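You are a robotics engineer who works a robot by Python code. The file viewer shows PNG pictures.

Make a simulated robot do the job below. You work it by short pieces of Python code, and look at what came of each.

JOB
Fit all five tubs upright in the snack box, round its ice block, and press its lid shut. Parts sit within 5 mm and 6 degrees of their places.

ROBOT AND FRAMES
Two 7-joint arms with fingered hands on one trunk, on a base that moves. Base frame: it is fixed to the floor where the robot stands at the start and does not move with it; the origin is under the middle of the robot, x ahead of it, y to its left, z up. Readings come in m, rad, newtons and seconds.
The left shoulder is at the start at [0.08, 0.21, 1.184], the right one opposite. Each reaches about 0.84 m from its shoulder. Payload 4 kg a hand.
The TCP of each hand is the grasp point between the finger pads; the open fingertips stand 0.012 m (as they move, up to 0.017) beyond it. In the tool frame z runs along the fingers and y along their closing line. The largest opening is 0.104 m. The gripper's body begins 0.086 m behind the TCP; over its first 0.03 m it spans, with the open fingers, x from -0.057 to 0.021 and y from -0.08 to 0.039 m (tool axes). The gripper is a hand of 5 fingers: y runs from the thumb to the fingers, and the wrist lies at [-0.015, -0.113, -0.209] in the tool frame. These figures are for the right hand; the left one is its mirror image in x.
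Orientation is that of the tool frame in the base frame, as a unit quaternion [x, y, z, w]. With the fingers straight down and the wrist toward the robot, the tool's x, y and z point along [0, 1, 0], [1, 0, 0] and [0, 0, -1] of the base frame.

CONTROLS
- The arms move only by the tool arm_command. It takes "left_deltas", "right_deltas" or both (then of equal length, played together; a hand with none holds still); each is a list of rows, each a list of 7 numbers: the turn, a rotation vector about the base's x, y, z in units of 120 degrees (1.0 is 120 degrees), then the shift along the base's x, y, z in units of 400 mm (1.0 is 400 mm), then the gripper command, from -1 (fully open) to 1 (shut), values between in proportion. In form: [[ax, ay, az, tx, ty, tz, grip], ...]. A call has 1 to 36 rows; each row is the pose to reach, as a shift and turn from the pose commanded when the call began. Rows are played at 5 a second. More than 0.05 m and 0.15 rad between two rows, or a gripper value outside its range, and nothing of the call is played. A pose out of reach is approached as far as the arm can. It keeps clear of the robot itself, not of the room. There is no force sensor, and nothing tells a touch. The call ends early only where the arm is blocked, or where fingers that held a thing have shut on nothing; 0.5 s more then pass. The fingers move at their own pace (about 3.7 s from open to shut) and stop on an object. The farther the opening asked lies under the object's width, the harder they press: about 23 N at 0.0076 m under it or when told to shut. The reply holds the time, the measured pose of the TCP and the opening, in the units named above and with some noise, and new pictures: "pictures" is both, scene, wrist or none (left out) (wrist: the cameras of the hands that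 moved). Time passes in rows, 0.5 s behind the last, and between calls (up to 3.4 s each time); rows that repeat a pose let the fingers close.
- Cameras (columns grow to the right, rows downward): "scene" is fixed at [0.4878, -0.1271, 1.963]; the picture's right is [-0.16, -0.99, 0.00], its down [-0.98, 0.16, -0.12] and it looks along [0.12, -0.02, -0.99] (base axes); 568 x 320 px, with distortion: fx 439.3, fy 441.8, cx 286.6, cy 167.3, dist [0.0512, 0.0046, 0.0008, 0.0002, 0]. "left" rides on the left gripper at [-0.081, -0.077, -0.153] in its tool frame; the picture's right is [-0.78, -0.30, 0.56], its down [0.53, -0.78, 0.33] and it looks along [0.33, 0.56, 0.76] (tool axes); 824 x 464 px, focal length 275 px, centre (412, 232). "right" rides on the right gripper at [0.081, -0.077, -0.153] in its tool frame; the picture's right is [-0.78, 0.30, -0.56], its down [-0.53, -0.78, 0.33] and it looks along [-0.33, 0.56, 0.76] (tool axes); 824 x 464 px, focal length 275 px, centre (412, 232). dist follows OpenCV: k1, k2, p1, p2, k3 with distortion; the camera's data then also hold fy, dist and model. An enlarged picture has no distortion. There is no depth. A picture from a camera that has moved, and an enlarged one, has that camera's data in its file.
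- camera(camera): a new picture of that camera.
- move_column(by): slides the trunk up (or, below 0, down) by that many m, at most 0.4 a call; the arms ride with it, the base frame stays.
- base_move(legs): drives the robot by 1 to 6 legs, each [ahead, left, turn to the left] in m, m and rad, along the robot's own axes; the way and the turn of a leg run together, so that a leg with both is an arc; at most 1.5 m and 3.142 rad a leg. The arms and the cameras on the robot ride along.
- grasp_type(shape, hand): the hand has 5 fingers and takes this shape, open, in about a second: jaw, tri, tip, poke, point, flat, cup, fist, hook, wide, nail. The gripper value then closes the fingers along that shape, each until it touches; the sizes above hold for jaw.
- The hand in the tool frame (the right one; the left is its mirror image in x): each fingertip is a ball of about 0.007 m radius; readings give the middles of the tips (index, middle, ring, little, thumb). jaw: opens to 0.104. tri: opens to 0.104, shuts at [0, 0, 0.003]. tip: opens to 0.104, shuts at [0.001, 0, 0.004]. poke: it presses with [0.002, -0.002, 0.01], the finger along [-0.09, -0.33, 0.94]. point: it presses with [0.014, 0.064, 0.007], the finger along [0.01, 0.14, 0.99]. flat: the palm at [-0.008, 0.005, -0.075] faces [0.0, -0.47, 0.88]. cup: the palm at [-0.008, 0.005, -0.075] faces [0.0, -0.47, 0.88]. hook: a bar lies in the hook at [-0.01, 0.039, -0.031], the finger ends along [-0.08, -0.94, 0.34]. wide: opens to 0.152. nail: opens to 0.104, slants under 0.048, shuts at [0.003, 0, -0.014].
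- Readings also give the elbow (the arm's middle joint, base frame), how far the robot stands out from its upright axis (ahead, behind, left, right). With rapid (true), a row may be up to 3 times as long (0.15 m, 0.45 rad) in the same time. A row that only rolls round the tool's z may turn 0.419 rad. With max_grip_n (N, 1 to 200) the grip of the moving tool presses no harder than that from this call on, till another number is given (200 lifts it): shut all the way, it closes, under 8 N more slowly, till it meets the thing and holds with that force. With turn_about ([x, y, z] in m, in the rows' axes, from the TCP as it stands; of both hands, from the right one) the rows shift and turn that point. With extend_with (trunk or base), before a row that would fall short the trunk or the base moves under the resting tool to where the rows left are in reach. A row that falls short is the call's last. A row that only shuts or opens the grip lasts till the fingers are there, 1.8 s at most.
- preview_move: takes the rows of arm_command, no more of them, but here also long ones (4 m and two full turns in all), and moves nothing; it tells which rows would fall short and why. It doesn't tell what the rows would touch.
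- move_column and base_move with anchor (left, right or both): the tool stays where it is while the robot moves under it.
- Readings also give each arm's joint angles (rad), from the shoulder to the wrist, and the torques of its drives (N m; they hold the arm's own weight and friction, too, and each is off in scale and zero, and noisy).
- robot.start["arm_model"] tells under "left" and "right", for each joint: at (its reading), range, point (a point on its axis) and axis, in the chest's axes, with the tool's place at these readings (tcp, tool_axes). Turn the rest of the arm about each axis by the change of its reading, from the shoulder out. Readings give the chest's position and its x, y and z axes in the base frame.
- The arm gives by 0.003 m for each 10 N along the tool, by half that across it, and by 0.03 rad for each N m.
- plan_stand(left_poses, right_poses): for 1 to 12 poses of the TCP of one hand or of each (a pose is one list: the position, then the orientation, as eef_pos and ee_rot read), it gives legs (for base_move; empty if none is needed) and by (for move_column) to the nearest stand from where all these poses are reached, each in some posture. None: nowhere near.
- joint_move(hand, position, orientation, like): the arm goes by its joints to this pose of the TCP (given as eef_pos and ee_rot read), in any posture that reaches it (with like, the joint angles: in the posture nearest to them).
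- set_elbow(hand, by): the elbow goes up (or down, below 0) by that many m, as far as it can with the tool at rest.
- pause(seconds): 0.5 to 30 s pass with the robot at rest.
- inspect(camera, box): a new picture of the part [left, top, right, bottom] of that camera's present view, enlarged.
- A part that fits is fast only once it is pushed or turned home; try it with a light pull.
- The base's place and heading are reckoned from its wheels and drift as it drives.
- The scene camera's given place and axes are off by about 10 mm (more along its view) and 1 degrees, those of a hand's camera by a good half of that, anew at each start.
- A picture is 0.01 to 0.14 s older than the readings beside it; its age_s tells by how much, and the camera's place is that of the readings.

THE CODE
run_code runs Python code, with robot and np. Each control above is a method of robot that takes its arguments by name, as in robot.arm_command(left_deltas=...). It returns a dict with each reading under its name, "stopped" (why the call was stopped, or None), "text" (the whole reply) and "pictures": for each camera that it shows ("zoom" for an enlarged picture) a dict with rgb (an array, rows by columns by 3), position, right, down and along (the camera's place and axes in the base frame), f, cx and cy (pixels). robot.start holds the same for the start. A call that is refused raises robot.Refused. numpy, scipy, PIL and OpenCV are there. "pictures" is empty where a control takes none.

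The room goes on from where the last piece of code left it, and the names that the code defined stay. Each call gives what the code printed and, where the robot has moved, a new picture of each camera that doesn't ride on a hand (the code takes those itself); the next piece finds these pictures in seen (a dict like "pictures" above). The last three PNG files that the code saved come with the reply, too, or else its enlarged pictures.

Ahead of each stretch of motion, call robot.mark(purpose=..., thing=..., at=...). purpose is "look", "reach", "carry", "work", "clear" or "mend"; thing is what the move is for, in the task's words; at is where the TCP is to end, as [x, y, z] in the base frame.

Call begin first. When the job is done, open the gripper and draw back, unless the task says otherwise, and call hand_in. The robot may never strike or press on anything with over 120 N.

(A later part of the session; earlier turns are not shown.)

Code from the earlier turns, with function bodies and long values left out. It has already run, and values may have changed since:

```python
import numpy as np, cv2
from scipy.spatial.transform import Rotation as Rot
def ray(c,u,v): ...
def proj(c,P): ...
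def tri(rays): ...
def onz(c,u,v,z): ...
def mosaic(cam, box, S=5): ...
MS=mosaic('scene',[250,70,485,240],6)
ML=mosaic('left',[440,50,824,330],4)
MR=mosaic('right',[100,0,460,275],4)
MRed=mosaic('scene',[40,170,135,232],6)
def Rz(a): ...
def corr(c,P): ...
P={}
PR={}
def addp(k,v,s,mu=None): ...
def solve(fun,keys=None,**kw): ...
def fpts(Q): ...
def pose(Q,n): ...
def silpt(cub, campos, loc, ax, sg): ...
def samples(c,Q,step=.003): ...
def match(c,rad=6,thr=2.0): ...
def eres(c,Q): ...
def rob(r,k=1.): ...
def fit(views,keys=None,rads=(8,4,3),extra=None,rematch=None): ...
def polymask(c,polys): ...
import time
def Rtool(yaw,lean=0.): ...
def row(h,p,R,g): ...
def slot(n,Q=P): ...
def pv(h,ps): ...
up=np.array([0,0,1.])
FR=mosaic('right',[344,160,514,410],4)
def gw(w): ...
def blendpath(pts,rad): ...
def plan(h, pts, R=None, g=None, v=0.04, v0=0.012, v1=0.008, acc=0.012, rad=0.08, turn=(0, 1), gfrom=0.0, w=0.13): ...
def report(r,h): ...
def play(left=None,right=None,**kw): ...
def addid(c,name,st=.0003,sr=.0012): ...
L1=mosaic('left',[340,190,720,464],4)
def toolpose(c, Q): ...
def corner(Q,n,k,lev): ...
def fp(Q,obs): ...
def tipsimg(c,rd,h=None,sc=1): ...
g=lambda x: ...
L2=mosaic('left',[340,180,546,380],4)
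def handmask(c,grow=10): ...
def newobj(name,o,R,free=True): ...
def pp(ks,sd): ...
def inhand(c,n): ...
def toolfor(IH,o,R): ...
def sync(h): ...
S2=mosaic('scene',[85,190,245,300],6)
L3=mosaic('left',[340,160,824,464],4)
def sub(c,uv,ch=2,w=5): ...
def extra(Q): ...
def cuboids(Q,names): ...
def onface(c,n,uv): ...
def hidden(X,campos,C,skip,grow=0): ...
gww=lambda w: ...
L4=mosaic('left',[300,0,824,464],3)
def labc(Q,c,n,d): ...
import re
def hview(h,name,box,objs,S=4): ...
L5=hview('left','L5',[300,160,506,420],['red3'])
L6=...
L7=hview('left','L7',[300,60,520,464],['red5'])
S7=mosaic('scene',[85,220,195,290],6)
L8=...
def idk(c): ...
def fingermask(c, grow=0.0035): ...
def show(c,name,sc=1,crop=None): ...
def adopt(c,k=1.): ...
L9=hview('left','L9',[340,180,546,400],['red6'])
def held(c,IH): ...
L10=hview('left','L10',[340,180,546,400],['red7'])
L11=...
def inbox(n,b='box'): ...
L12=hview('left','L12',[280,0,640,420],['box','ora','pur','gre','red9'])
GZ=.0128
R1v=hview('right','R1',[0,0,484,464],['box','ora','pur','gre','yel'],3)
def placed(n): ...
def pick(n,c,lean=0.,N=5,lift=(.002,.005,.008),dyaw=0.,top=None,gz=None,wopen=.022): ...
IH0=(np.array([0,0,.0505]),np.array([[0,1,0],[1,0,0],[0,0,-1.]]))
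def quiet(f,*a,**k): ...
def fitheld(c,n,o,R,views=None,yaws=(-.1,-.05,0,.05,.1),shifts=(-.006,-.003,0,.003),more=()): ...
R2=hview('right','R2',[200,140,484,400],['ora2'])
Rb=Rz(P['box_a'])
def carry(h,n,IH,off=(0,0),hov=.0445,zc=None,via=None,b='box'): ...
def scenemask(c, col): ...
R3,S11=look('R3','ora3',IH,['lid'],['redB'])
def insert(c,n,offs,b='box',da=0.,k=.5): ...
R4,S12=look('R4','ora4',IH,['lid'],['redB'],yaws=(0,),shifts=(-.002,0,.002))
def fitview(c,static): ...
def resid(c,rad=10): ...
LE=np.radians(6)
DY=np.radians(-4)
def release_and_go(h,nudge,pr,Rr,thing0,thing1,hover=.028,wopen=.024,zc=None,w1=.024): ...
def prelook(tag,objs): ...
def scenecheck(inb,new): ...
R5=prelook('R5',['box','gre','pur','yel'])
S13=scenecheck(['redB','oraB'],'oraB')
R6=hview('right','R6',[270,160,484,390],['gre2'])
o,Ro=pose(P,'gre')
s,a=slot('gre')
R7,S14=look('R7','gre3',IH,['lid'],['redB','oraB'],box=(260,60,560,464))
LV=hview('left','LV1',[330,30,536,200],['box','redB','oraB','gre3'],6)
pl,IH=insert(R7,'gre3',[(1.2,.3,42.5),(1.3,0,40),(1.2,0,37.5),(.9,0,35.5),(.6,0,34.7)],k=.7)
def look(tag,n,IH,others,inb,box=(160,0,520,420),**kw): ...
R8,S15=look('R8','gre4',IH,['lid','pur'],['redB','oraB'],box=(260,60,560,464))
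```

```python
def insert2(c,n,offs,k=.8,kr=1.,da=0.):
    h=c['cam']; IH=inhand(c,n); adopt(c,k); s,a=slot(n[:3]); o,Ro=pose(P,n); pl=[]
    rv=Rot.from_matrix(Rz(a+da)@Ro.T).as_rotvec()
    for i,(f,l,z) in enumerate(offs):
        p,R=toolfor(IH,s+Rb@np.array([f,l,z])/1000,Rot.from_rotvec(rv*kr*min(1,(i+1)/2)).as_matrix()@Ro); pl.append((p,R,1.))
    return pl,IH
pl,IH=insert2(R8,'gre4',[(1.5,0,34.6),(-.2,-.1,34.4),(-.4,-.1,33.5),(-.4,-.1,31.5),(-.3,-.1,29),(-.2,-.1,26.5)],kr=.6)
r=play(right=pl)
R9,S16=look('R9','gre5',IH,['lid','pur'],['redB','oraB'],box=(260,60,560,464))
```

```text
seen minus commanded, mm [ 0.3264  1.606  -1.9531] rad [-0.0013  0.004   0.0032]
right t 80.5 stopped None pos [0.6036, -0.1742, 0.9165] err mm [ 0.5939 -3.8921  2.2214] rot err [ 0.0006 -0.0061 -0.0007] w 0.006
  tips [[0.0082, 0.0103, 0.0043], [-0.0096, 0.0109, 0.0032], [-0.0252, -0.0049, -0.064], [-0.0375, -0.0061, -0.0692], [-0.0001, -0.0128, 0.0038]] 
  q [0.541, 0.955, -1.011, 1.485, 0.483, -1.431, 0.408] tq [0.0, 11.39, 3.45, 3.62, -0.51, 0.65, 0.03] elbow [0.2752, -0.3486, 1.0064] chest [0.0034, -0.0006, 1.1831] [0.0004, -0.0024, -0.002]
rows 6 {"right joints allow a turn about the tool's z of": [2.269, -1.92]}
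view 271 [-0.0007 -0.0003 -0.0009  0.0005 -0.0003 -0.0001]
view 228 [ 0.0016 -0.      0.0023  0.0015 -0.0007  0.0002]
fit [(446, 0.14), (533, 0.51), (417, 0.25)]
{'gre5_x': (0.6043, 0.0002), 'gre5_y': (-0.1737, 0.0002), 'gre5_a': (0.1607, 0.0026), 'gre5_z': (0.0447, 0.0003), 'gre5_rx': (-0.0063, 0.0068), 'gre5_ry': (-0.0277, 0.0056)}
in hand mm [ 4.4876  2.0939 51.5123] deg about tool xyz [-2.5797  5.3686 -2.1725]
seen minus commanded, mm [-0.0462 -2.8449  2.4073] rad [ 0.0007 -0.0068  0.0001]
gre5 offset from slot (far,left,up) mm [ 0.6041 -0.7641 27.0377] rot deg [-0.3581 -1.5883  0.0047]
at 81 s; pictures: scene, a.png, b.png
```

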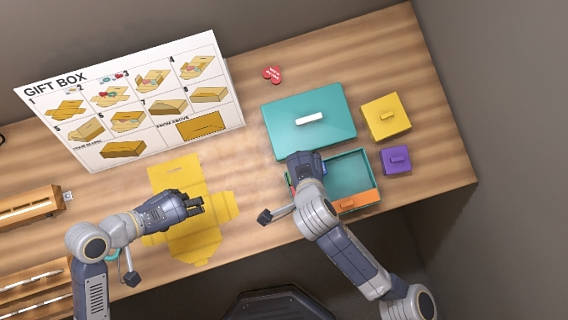

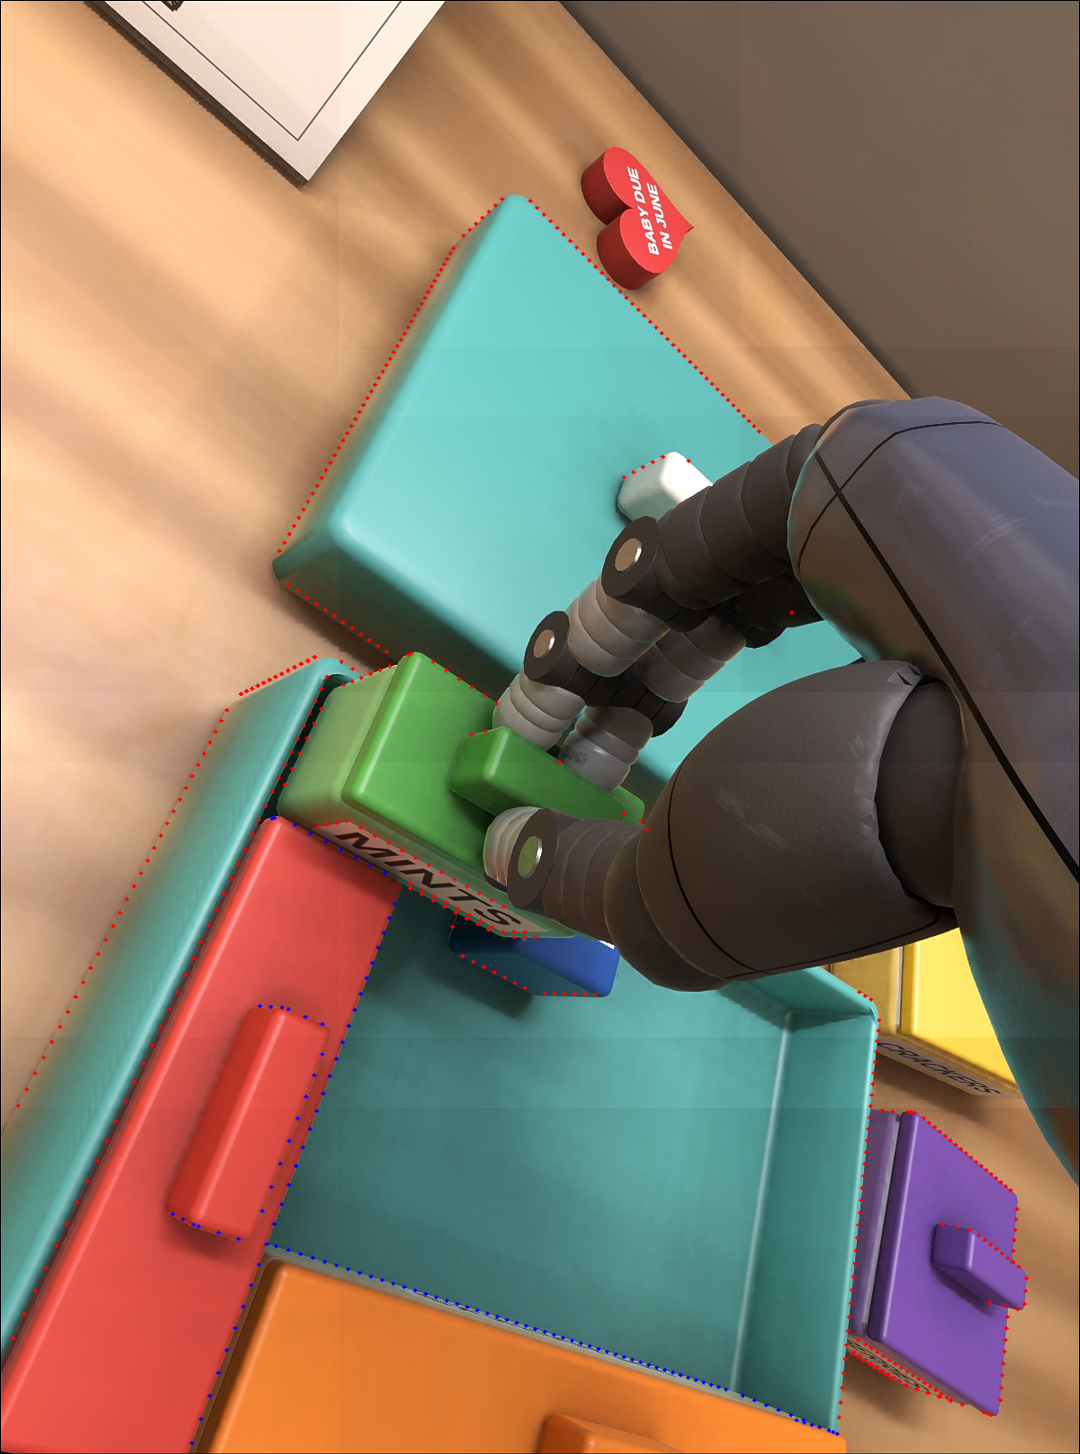

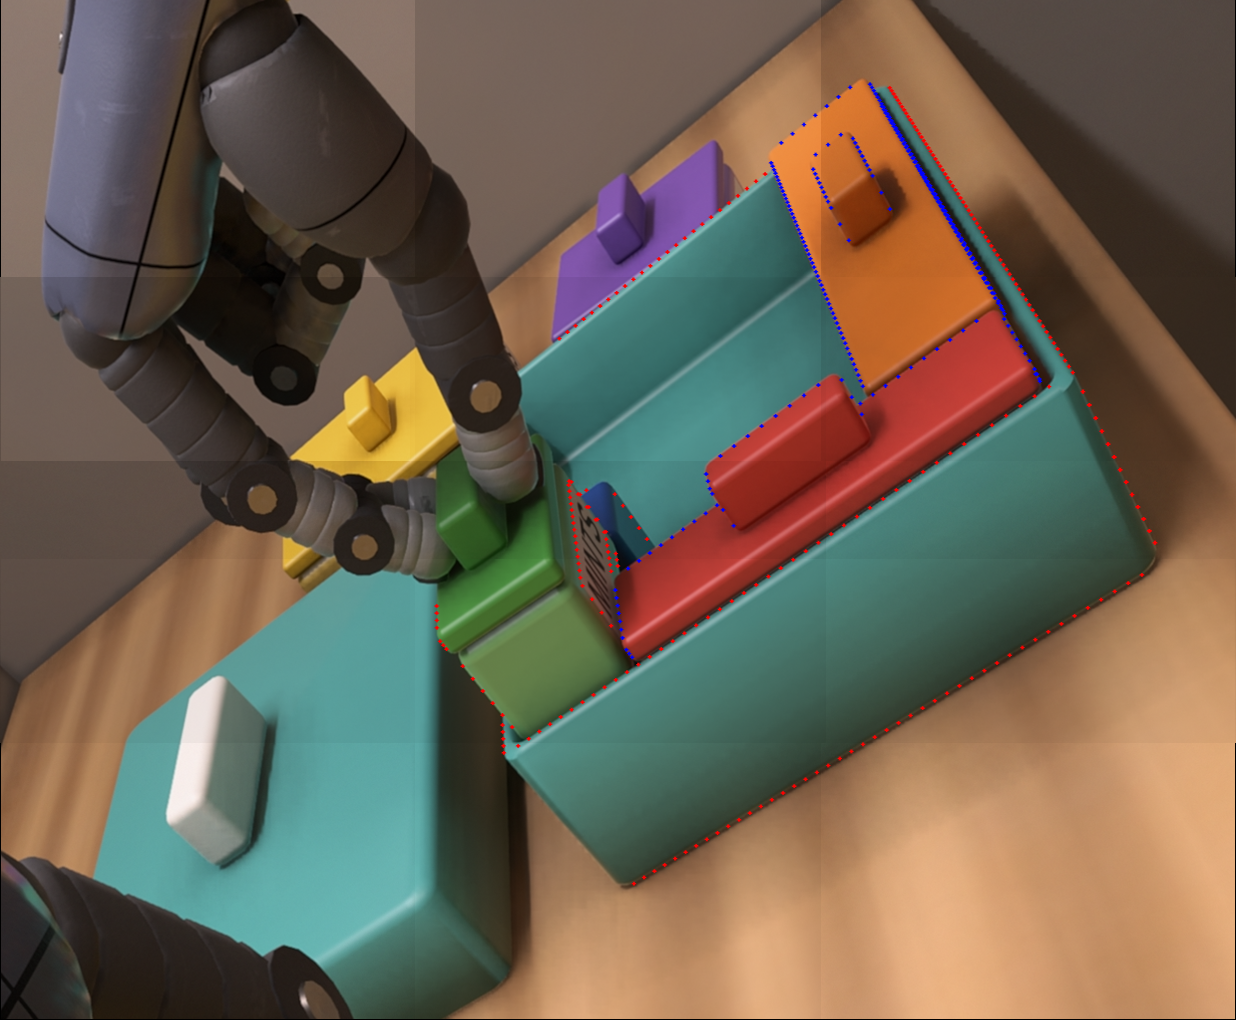

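```python
for c in (L1,L2,L3,L4,L6,L7,L8,L9,L10,L11,L12,FR,R1v,R2,R3,R4,R5,R6,R7,R8,R9):
    h=c['cam']; rd=c['rd']; R=Rot.from_quat(rd[h+'_ee_rot']).as_matrix(); B=np.array([c['right'],c['down'],c['along']]).T
    print(c['id'],R.T@(c['position']-rd[h+'_eef_pos'])*1000,Rot.from_matrix(R.T@B).as_rotvec(),c['sd']*1000)
```

```text
L1 [ -80.3703  -76.4004 -151.3053] [-0.6737 -0.6699 -2.5056] [0. 0. 0.]
L2 [ -81.6734  -74.8164 -153.3076] [-0.6734 -0.667  -2.5056] [0. 0. 0.]
L3 [ -81.4189  -77.6377 -153.4281] [-0.6725 -0.6725 -2.5087] [0. 0. 0.]
L4 [ -81.936   -77.635  -152.4001] [-0.6735 -0.6708 -2.508 ] [0. 0. 0.]
L6 [ -82.6789  -75.5046 -153.129 ] [-0.6755 -0.6669 -2.5083] [0. 0. 0.]
L7 [ -81.286   -76.8491 -153.519 ] [-0.6728 -0.6687 -2.5095] [0. 0. 0.]
L8 [ -81.181   -77.6423 -152.3146] [-0.6723 -0.6744 -2.5062] [0. 0. 0.]
L9 [ -82.0799  -75.8944 -152.2789] [-0.6737 -0.673  -2.5042] [0. 0. 0.]
L10 [ -80.6675  -76.857  -151.6612] [-0.672 -0.672 -2.507] [0. 0. 0.]
L11 [ -79.9636  -76.7112 -153.0985] [-0.6714 -0.6708 -2.5076] [0. 0. 0.]
L12 [ -79.415   -76.2777 -153.2746] [-0.6709 -0.6717 -2.5063] [0. 0. 0.]
R0 [  80.8248  -77.2248 -149.9541] [-0.6776  0.6744  2.5063] [0. 0. 0.]
R1 [  81.062   -77.1528 -150.2444] [-0.6745  0.6717  2.5046] [0. 0. 0.]
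R2 [  81.3252  -78.3368 -151.5112] [-0.6752  0.6726  2.5077] [0. 0. 0.]
R3 [  82.1495  -77.6674 -151.8454] [-0.6757  0.6723  2.5076] [0. 0. 0.]
R4 [  79.8186  -78.2794 -152.025 ] [-0.6778  0.6696  2.5058] [0. 0. 0.]
R5 [  81.0701  -76.4897 -151.7755] [-0.6765  0.6719  2.5067] [0. 0. 0.]
R6 [  81.2121  -76.5759 -151.6299] [-0.6758  0.6732  2.5071] [0. 0. 0.]
R7 [  80.9055  -76.3896 -150.9029] [-0.6742  0.6721  2.5065] [0. 0. 0.]
R8 [  79.2774  -77.74   -152.3996] [-0.674   0.677   2.5046] [0. 0. 0.]
R9 [  82.3664  -75.914  -150.9617] [-0.6763  0.6703  2.5058] [0. 0. 0.]
at 81 s; pictures: none, as the robot has not moved
```

```python
CT={}
for h,cs_ in(('left',(L1,L2,L3,L4,L5,L6,L7,L8,L9,L10,L11,L12)),('right',(FR,R1v,R2,R3,R4,R5,R6,R7,R8,R9))):
    T=[];Bs=[]
    for c in cs_:
        rd=c['rd']; R=Rot.from_quat(rd[h+'_ee_rot']).as_matrix(); T.append(R.T@(c['position']-rd[h+'_eef_pos'])); Bs.append(R.T@np.array([c['right'],c['down'],c['along']]).T)
    CT[h]=(np.mean(T,0),Rot.from_matrix(Bs).mean().as_matrix())
print(CT)
old={c['id']:toolpose(c,P)[0] for c in(R1v,R3,R4,R5,R7,R8,R9)}
def toolpose(c,Q):
    h=c['cam']; B=np.array([c['right'],c['down'],c['along']]).T; U,_,Vt=np.linalg.svd(B); B=U@Vt
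    pos=c['position']+B@[Q[c['id']+'_t%d'%i] for i in range(3)]; B=B@Rot.from_rotvec([Q[c['id']+'_r%d'%i] for i in range(3)]).as_matrix()
    R=B@CT[h][1].T; return pos-R@CT[h][0],R
for k in P:
    if re.match(r'[LR]\d+L?_t',k): PR[k]=(0,.0007)
    if re.match(r'[LR]\d+L?_r',k): PR[k]=(0,.0015)
LS=hview('left','L20',[330,30,536,200],['box','redB','oraB','lid','pur','gre5'],6); fingermask(LS)
m=LS['mask'].astype(np.uint8); cv2.fillPoly(m,[np.array([(0,0),(340,0),(480,200),(560,480),(460,600),(300,600),(0,350)])],1); LS['mask']=m>0
fitview(LS,LS['objs'])
V=[MS,ML,MR,MRed,L1,S2,L4,L7,S7,L8,L11,R1v,R3,R5,R9,LS,S13]
ids=[c['id'] for c in V+[L2,L3] if 'id' in c]; obs_={o for c in V for o in c['objs']}
keys=[k for k in P if (k.split('_')[0] in ids or k.split('_')[0] in obs_ or not re.match(r'([LR]V?\d+L?|(red|ora|gre|yel|pur)\w)_',k))]
t0=time.time(); sd=fit(V,keys,rads=(3,),extra=extra); print(time.time()-t0)
pp([k for k in keys if not re.match(r'L\d+_|lab|red\d|R\d',k)]+idk(LS),sd); print(np.round(extra(P)[:22],1))
for n in('redB','oraB','gre5'): inbox(n)
for c,e in((R1v,(.475,-.07,.82)),(R3,(-.24,.75,-1.04)),(R4,(-.53,2.7,-.45)),(R5,(-.29,-.41,-.67)),(R7,(-1.2,1.57,1.86)),(R8,(.33,1.6,-1.95)),(R9,(-.05,-2.84,2.4))):
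    if not any(c is v for v in V): quiet(fit,[c],idk(c),rads=(4,2.5))
    print(c['id'],'tracking error',e+(toolpose(c,P)[0]-old[c['id']])*1000)
print(inhand(R9,'gre5'),inhand(R3,'ora3'))
```

```text
{'left': (array([-0.0813, -0.0765, -0.1527]), array([[-0.7763,  0.5346,  0.3339],
       [-0.2966, -0.7772,  0.555 ],
       [ 0.5562,  0.3318,  0.7619]])), 'right': (array([ 0.081 , -0.0772, -0.1513]), array([[-0.7756, -0.5349, -0.3352],
       [ 0.2952, -0.7767,  0.5564],
       [-0.558 ,  0.3325,  0.7603]]))}
view 388 [ 0.0008  0.0004  0.0005  0.0004 -0.0003  0.0011]
fit [(1347, 0.17), (1140, 0.2), (1071, 0.14), (168, 0.06), (125, 0.09), (83, 0.07), (135, 0.09), (377, 0.18), (88, 0.32), (136, 0.09), (853, 0.18), (793, 0.17), (753, 0.21), (554, 0.12), (447, 0.17), (702, 0.28), (762, 0.22)]
36.53919529914856
{'scene_t0': (0.0007, 0.0012), 'scene_r0': (0.0067, 0.0012), 'scene_t1': (-0.0028, 0.0014), 'scene_r1': (-0.0081, 0.001), 'scene_t2': (-0.0027, 0.0008), 'scene_r2': (-0.007, 0.0008), 'left_t0': (-0.0, 0.0003), 'left_r0': (-0.0023, 0.001), 'left_t1': (0.003, 0.0003), 'left_r1': (0.0068, 0.0008), 'left_t2': (-0.0017, 0.0005), 'left_r2': (-0.0066, 0.0009), 'right_t0': (-0.002, 0.0003), 'right_r0': (-0.003, 0.0008), 'right_t1': (0.0023, 0.0003), 'right_r1': (0.0047, 0.0008), 'right_t2': (-0.0036, 0.0006), 'right_r2': (-0.0058, 0.0009), 'zt': (0.8198, 0.0005), 'box_x': (0.5635, 0.0004), 'box_y': (-0.248, 0.0004), 'box_a': (0.1598, 0.0008), 'box_L': (0.2124, 0.0002), 'box_W': (0.1445, 0.0001), 'lid_x': (0.741, 0.0005), 'lid_y': (-0.2161, 0.0003), 'lid_a': (0.1438, 0.001), 'lid_L': (0.2196, 0.0002), 'lid_W': (0.1521, 0.0003), 'yel_x': (0.7213, 0.0006), 'yel_y': (-0.414, 0.0004), 'yel_a': (0.2422, 0.0012), 'pur_x': (0.6072, 0.0005), 'pur_y': (-0.4202, 0.0004), 'pur_a': (0.0338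, 0.0014), 'gre_x': (0.6075, 0.0006), 'gre_y': (-0.5239, 0.0005), 'gre_a': (0.4366, 0.0019), 'ora_x': (0.5423, 0.0006), 'ora_y': (-0.4945, 0.0005), 'ora_a': (0.1593, 0.0009), 'red_x': (0.6245, 0.0004), 'red_y': (0.366, 0.0004), 'red_a': (0.9443, 0.0019), 'box_H': (0.0505, 0.0001), 'lid_H': (0.0362, 0.0003), 'tub_H': (0.0381, 0.0001), 'u': (0.034, 0.0), 'gap': (0.0019, 0.0001), 'ins': (-0.0001, 0.0), 'cap': (0.0071, 0.001), 'hL': (0.0338, 0.0001), 'hW': (0.0115, 0.0001), 'hH': (0.0139, 0.0001), 'r_cap': (0.0018, 0.0001), 'r_body': (0.0041, 0.0002), 'r_h': (0.0018, 0.0002), 'wall': (0.0038, 0.0001), 'floor': (0.018, 0.0004), 'r_box': (0.0023, 0.0002), 'r_lid': (0.0036, 0.0005), 'lhL': (0.0695, 0.0003), 'lhW': (0.0156, 0.0004), 'lhH': (0.024, 0.0003), 'r_lh': (0.0033, 0.0007), 'ice_W': (0.0334, 0.0002), 'ice_H': (0.0494, 0.0003), 'r_ice': (0.003, 0.0005), 'ice_dx': (0.0003, 0.0001), 'ice_dy': (-0.0001, 0.0001), 'card': (0.0011, 0.0004), 'bodyH': (0.0365, 0.0009), 'redB_x': (0.5339, 0.0004), 'redB_y': (-0.1656, 0.0003), 'redB_a': (-1.4109, 0.0013), 'redB_z': (0.018, 0.0001), 'ora3_x': (0.519, 0.0005), 'ora3_y': (-0.2704, 0.0004), 'ora3_a': (0.1648, 0.0017), 'ora3_z': (0.0616, 0.0003), 'ora3_rx': (0.0007, 0.003), 'ora3_ry': (0.0021, 0.0048), 'oraB_x': (0.5154, 0.0004), 'oraB_y': (-0.2733, 0.0004), 'oraB_a': (0.1548, 0.0009), 'oraB_z': (0.0193, 0.0004), 'gre5_x': (0.6039, 0.0004), 'gre5_y': (-0.1734, 0.0004), 'gre5_a': (0.1586, 0.0029), 'gre5_z': (0.0449, 0.0003), 'gre5_rx': (-0.0058, 0.0066), 'gre5_ry': (-0.0264, 0.0058), 'L20_t0': (0.0005, 0.0004), 'L20_t1': (0.0001, 0.0004), 'L20_t2': (0.0001, 0.0004), 'L20_r0': (0.0003, 0.0009), 'L20_r1': (0.0005, 0.001), 'L20_r2': (0.0009, 0.0009)}
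[-0.1  0.6 -0.8  0.4 -0.3  0.5  0.6  1.   0.2 -0.2  0.3  1.3  0.3  0.4 -1.1 -0.7 -0.4 -0.3  1.1  0.7  0.6  1. ]
redB offset from slot (far,left,up) mm [0.812  1.0318 0.0064] rot deg [0.     0.     0.0037]
oraB offset from slot (far,left,up) mm [-0.5718 -0.3369  1.352 ] rot deg [ 0.      0.     -0.2853]
gre5 offset from slot (far,left,up) mm [ 0.7515 -0.7867 26.8925] rot deg [-0.3335 -1.5137 -0.0716]
R1 tracking error [ 0.3695  0.3366 -0.2992]
R3 tracking error [-0.9918  1.8997 -0.5191]
R4 tracking error [-1.6328  1.1255  0.3288]
R5 tracking error [ 0.1759  0.0444 -0.1903]
R7 tracking error [-0.155   1.6141  1.6471]
R8 tracking error [ 0.8175  0.3237 -0.4526]
R9 tracking error [ 1.0527 -1.6274  1.9243]
(array([0.0037, 0.0006, 0.0514]), array([[ 0.0339,  0.9949, -0.0947],
       [ 0.9983, -0.0382, -0.0437],
       [-0.0471, -0.0931, -0.9945]])) (array([ 0.0005, -0.0035,  0.0514]), array([[-0.0106,  0.9998, -0.016 ],
       [ 0.9996,  0.011 ,  0.0242],
       [ 0.0244, -0.0158, -0.9996]]))
at 81 s; pictures: 367_zoom.png, 368_zoom.png, 369_zoom.png
```

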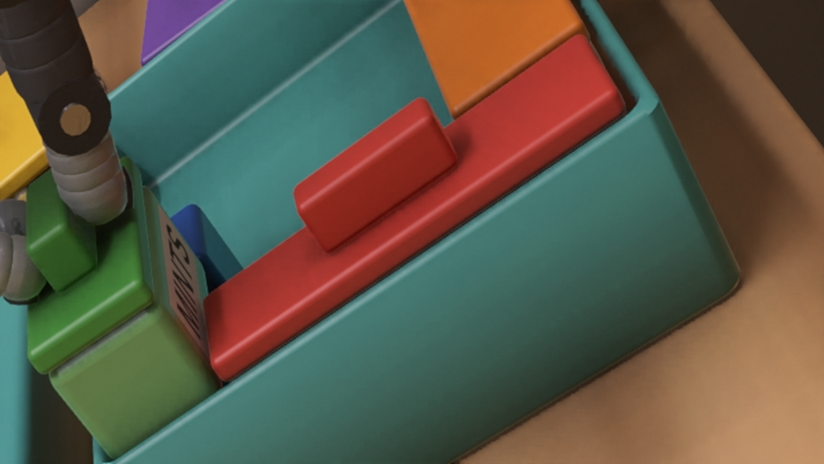

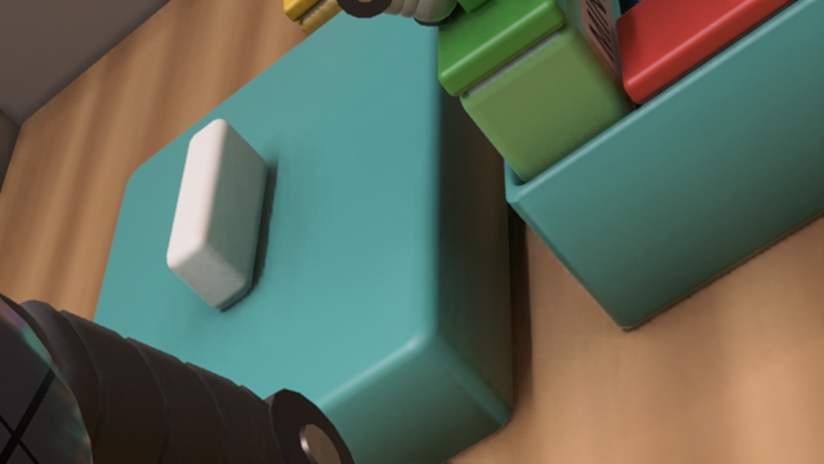

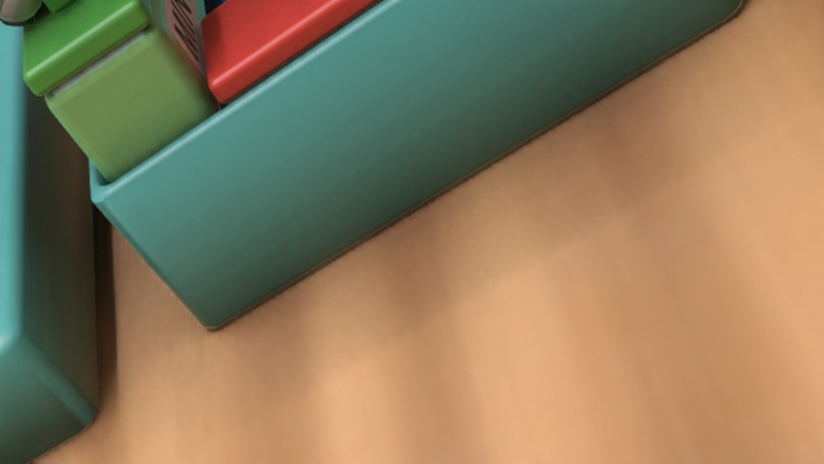

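```python
Rb=Rz(P['box_a'])
pl,IH=insert2(R9,'gre5',[(.5,-.3,24.5),(.4,0,20),(.4,.1,14.5),(.4,.2,9),(.5,.2,4.5),(.5,.2,1.5),(.5,.2,0)],k=1,kr=1)
r=play(right=pl)
R10,S17=look('R10','gre6',IH,['lid','pur'],['redB','oraB'],box=(260,60,560,464),yaws=(0,),shifts=(0,))
```

```text
seen minus commanded, mm [ 1.0565 -1.6323  1.9315] rad [ 0.0004 -0.005  -0.0002]
right t 82.1 stopped None pos [0.6036, -0.1707, 0.8885] err mm [-1.447   0.3845 -0.7973] rot err [ 0.0029 -0.0054 -0.0044] w 0.008
  tips [[0.0082, 0.0103, 0.0043], [-0.0096, 0.0109, 0.0032], [-0.0252, -0.0049, -0.064], [-0.0375, -0.0061, -0.0692], [-0.0001, -0.0129, 0.0031]] 
  q [0.548, 0.929, -1.045, 1.443, 0.483, -1.381, 0.41] tq [-0.11, 10.46, 3.12, 3.33, -0.43, 0.6, 0.02] elbow [0.2728, -0.3472, 0.9933] chest [0.0039, 0.0004, 1.1821] [0.0004, -0.0024, -0.002]
rows 7 {"right joints allow a turn about the tool's z of": [2.094, -1.92]}
view 211 [ 0.0002  0.0009  0.0009  0.0004 -0.0011  0.0005]
view 289 [ 0.0005  0.0002  0.0008  0.001   0.0012 -0.0001]
fit [(382, 0.18), (452, 0.32), (396, 0.25)]
{'gre6_x': (0.6019, 0.0006), 'gre6_y': (-0.1734, 0.0006), 'gre6_a': (0.1505, 0.0086), 'gre6_z': (0.0179, 0.0008), 'gre6_rx': (-0.0094, 0.0104), 'gre6_ry': (0.0323, 0.0104)}
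in hand mm [ 3.0361 -0.5811 51.7915] deg about tool xyz [-0.5184  4.7495 -1.6902]
seen minus commanded, mm [-0.703  -0.1644  0.1696] rad [ 0.002  -0.0037 -0.0013]
gre6 offset from slot (far,left,up) mm [-1.2085 -0.4584 -0.1078] rot deg [-0.5309  1.8515 -0.5348]
at 82 s; pictures: scene, a.png, b.png
```

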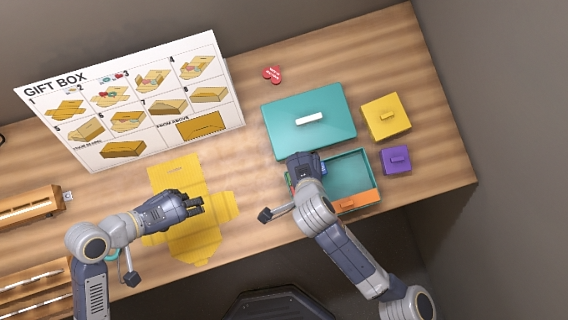

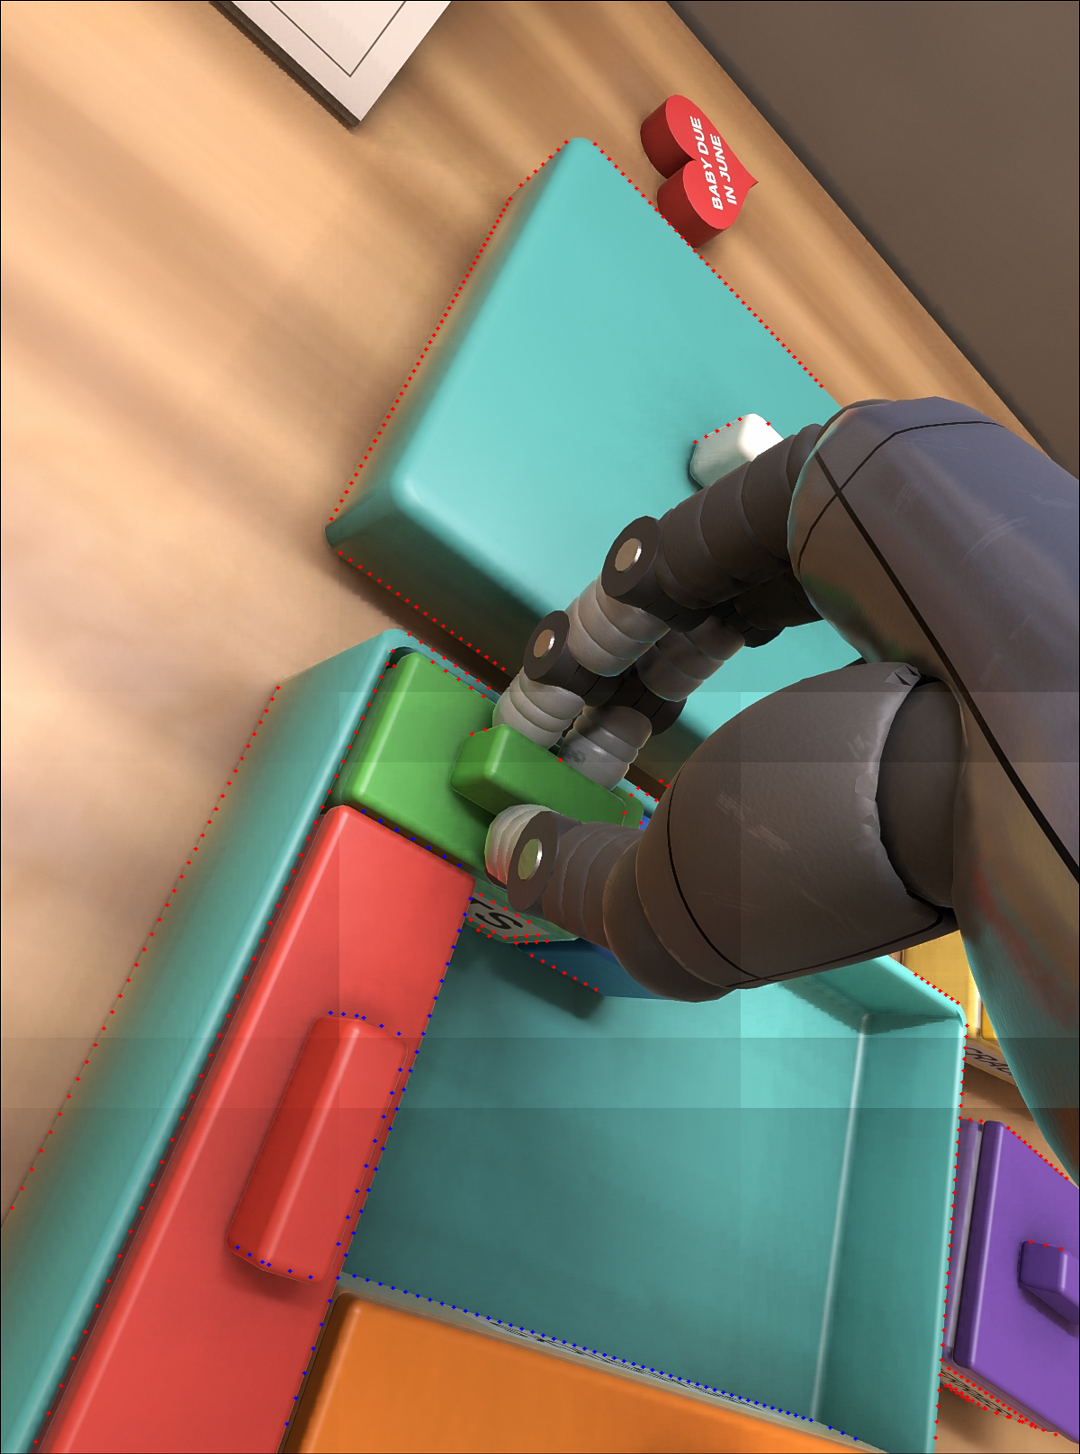

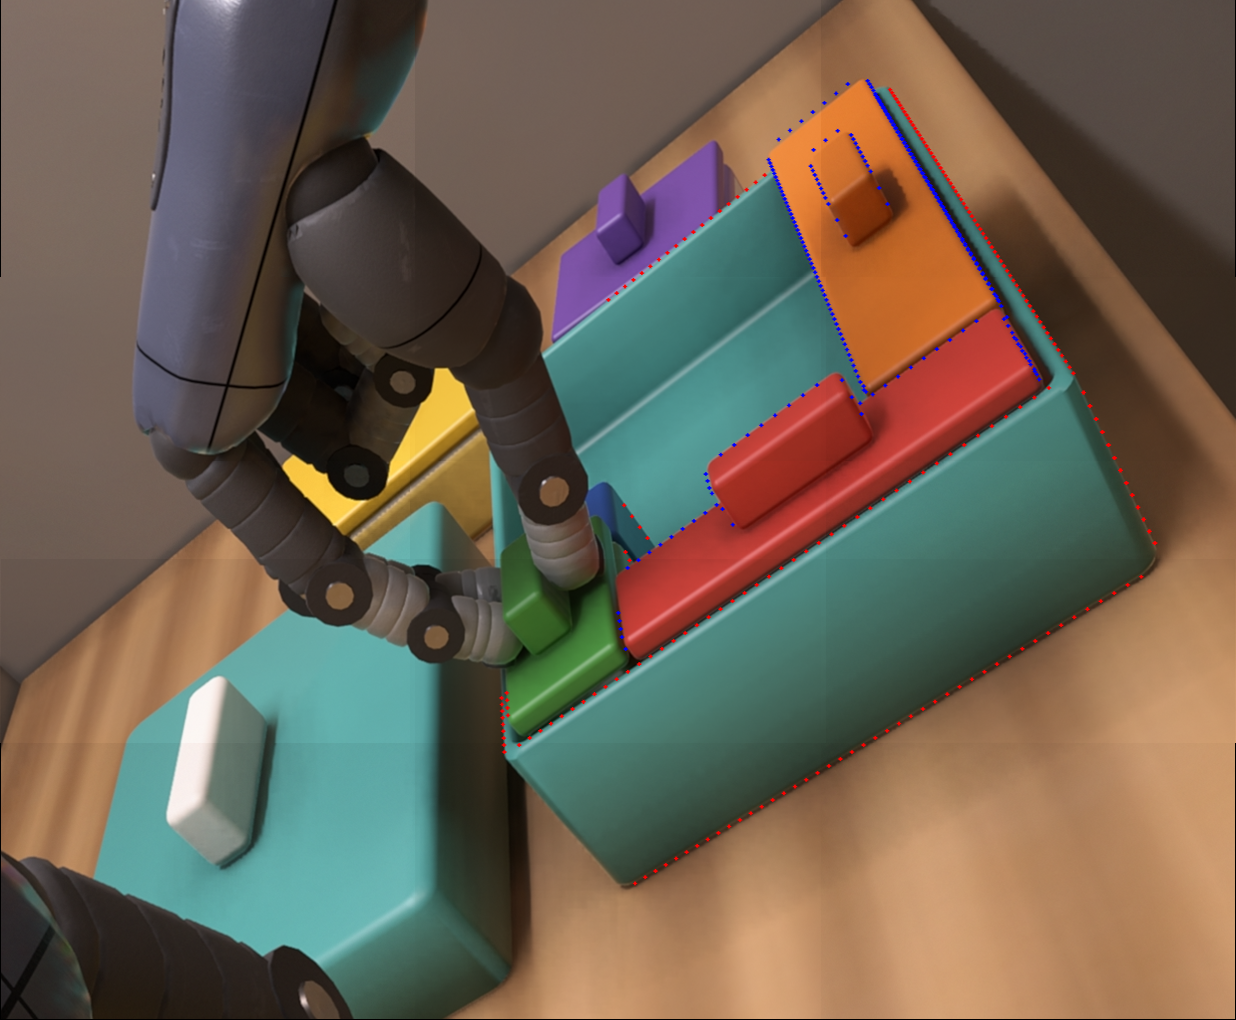

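```python
P['oraB_z']=P['floor']
pr=np.array([P['pur_x'],P['pur_y'],P['zt']+P['tub_H']+GZ]); Rr=Rtool(P['pur_a'])
r=release_and_go('right',(1.0,.3,-.2),pr,Rr,'green tub (mints)','purple tub (berries)')
R11=prelook('R11',['box','lid','pur','yel']); S18=scenecheck(['redB','oraB','greB'],'greB')
```

```text
right t 83.8 stopped None pos [0.6045, -0.1717, 0.8872] err mm [-1.4865 -1.0708 -1.8973] rot err [ 0.0014 -0.004  -0.0045] w 0.0232
  tips [[0.0093, 0.0188, 0.0037], [-0.0087, 0.0191, 0.0042], [-0.0254, -0.0063, -0.0584], [-0.0356, -0.0086, -0.0641], [-0.0003, -0.0202, 0.0033]] 
  q [0.541, 0.93, -1.045, 1.436, 0.482, -1.377, 0.412] tq [0.07, 11.24, 2.84, 3.59, -0.39, 0.53, -0.02] elbow [0.2716, -0.3443, 0.9954] chest [0.0039, 0.0004, 1.1821] [0.0004, -0.0024, -0.002]
rows 2 {"right joints allow a turn about the tool's z of": [2.094, -1.745]}
right t 86.9 stopped None pos [0.607, -0.421, 0.8966] err mm [-0.2377 -0.7643 -2.0965] rot err [-0.0014  0.0014 -0.0027] w 0.0232
  tips [[0.0093, 0.0188, 0.0037], [-0.0087, 0.0191, 0.0042], [-0.0253, -0.006, -0.0556], [-0.0381, -0.0092, -0.062], [-0.0003, -0.0202, 0.0033]] 
  q [0.941, 0.97, -0.833, 1.185, 0.803, -1.237, -0.173] tq [-0.02, 12.43, 3.15, 3.82, 0.2, 0.86, -0.07] elbow [0.2092, -0.4156, 1.0014] chest [0.0036, -0.0004, 1.1827] [0.0004, -0.0024, -0.002]
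rows 13 {"right joints allow a turn about the tool's z of": [2.269, -1.047]}
view 414 [0.0001 0.     0.0007 0.0018 0.0011 0.0008]
seen minus commanded, mm [-0.5726 -0.4323 -1.6325] rad [-0.0013 -0.0014 -0.0016]
fit [(838, 0.24)]
redB offset from slot (far,left,up) mm [-0.042   0.8923  0.0064] rot deg [ 0.      0.     -0.2091]
oraB offset from slot (far,left,up) mm [-0.5927 -0.5681  0.    ] rot deg [ 0.      0.     -0.3017]
greB offset from slot (far,left,up) mm [-1.089   0.0464  0.    ] rot deg [0.     0.     0.0677]
at 87 s; pictures: scene, a.png, b.png
```

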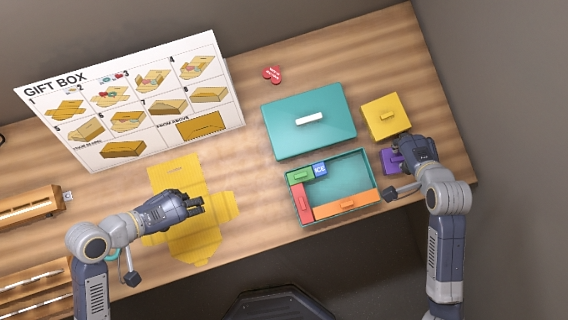

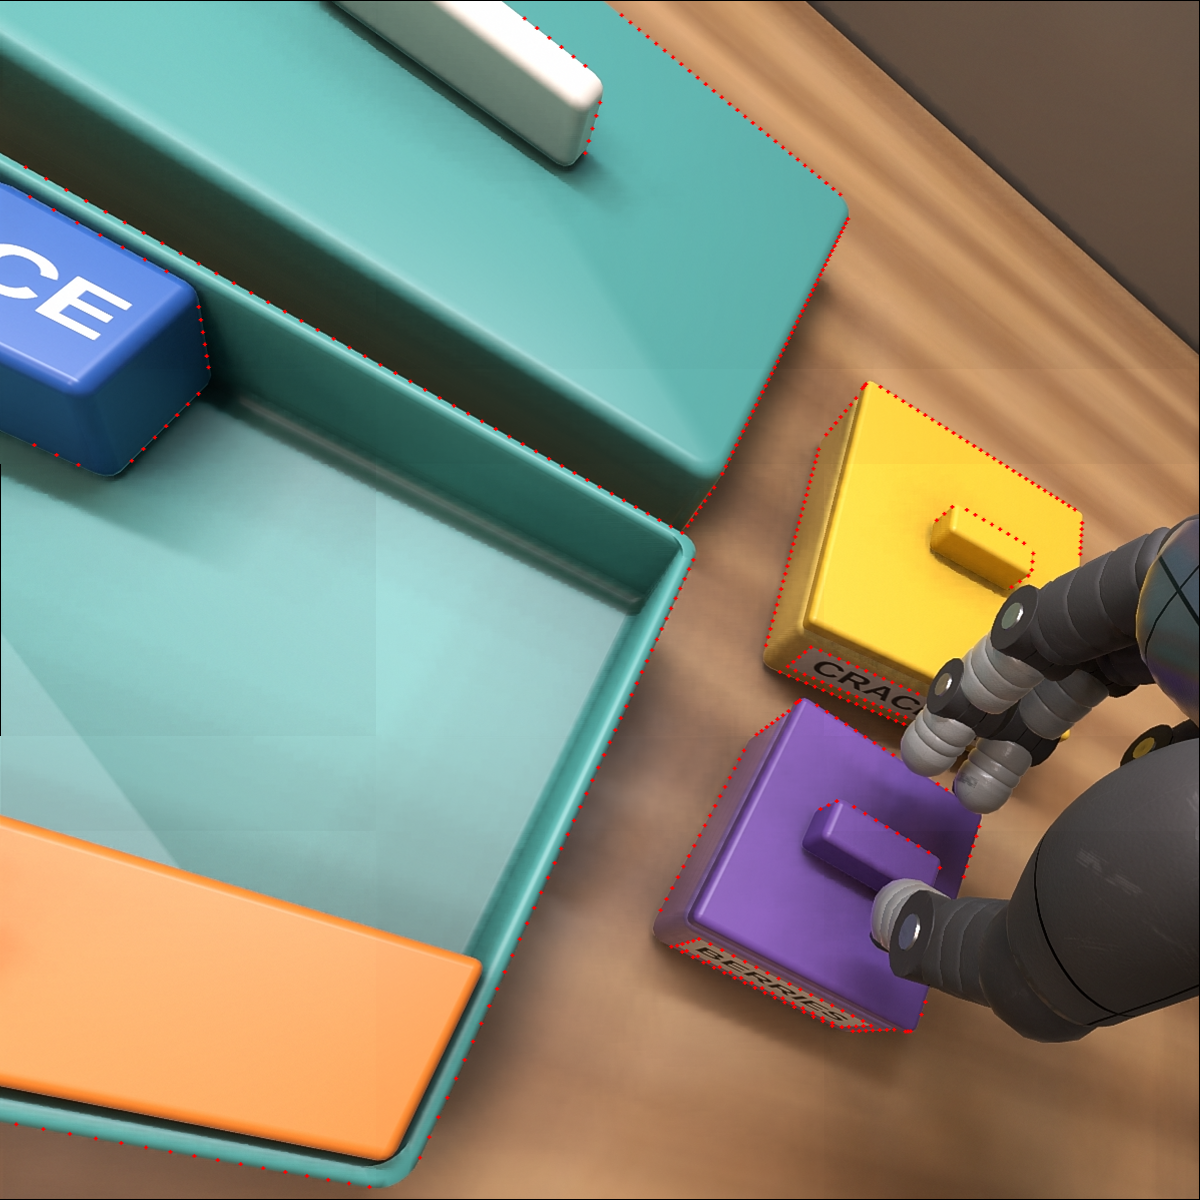

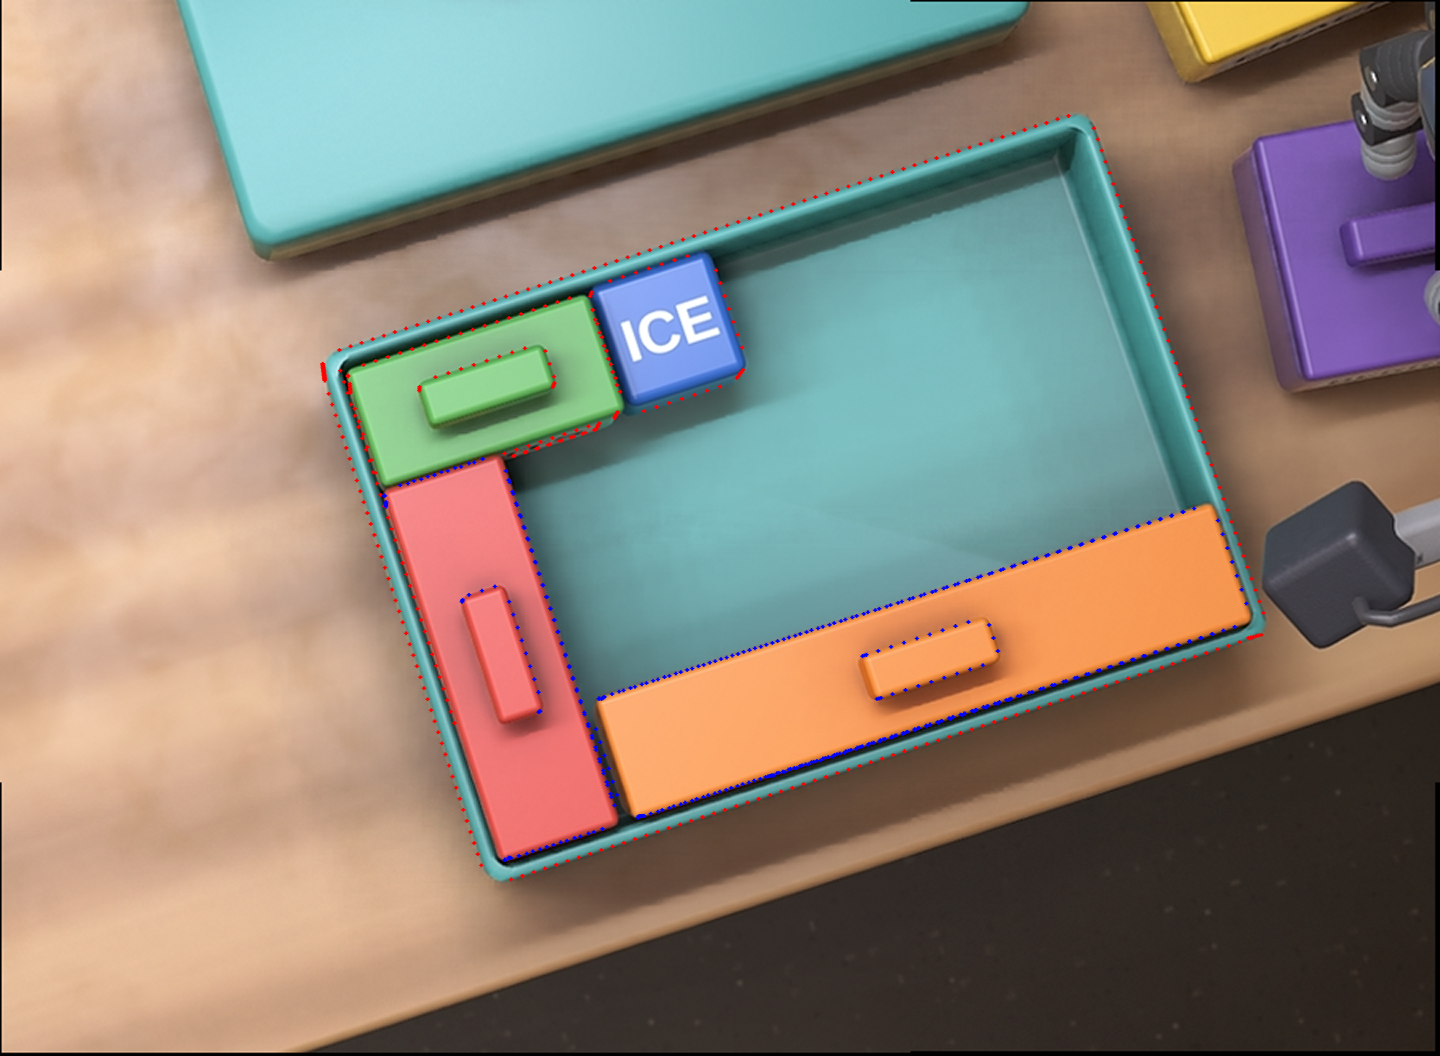

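```python
adopt(R11,.5)
r=pick('pur',R11)
R12=hview('right','R12',[240,140,484,400],['pur2']); fingermask(R12,.002)
fitheld(R12,'pur2',*held(R12,IH0),yaws=(-.15,-.1,-.05,0,.05,.1,.15)); show(R12,'a',1.3)
```

```text
seen minus commanded, mm [-0.5726 -0.4323 -1.6325] rad [-0.0013 -0.0014 -0.0016]
seen minus commanded, mm [-0.2863 -0.2162 -0.8163] rad [-0.0007 -0.0007 -0.0008]
right t 91.3 stopped None pos [0.6064, -0.4217, 0.8787] err mm [-0.8377 -1.4643  0.0035] rot err [-0.0014 -0.0014 -0.0027] w 0.0052
  tips [[0.009, 0.0097, 0.0051], [-0.0082, 0.0101, 0.0035], [-0.0254, -0.0048, -0.0645], [-0.0373, -0.0061, -0.0688], [-0.0004, -0.0126, 0.0033]] 
  q [0.935, 0.937, -0.834, 1.168, 0.785, -1.201, -0.19] tq [-0.38, 12.85, 3.3, 4.07, 0.22, 0.85, 0.04] elbow [0.2041, -0.4088, 0.9959] chest [0.0037, -0.0005, 1.1827] [0.0004, -0.0024, -0.002]
rows 13 {"right joints allow a turn about the tool's z of": [2.094, -1.047]}
fit [(109, 0.12)]
{'pur2_x': (0.605, 0.0001), 'pur2_y': (-0.4196, 0.0002), 'pur2_a': (0.0249, 0.0021), 'pur2_z': (0.0071, 0.0002), 'pur2_rx': (0.0146, 0.0063), 'pur2_ry': (0.0213, 0.0043)}
in hand mm [ 1.1856 -2.8242 51.1764] deg about tool xyz [1.2382 0.8442 0.345 ]
at 91 s; pictures: scene, a.png
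```

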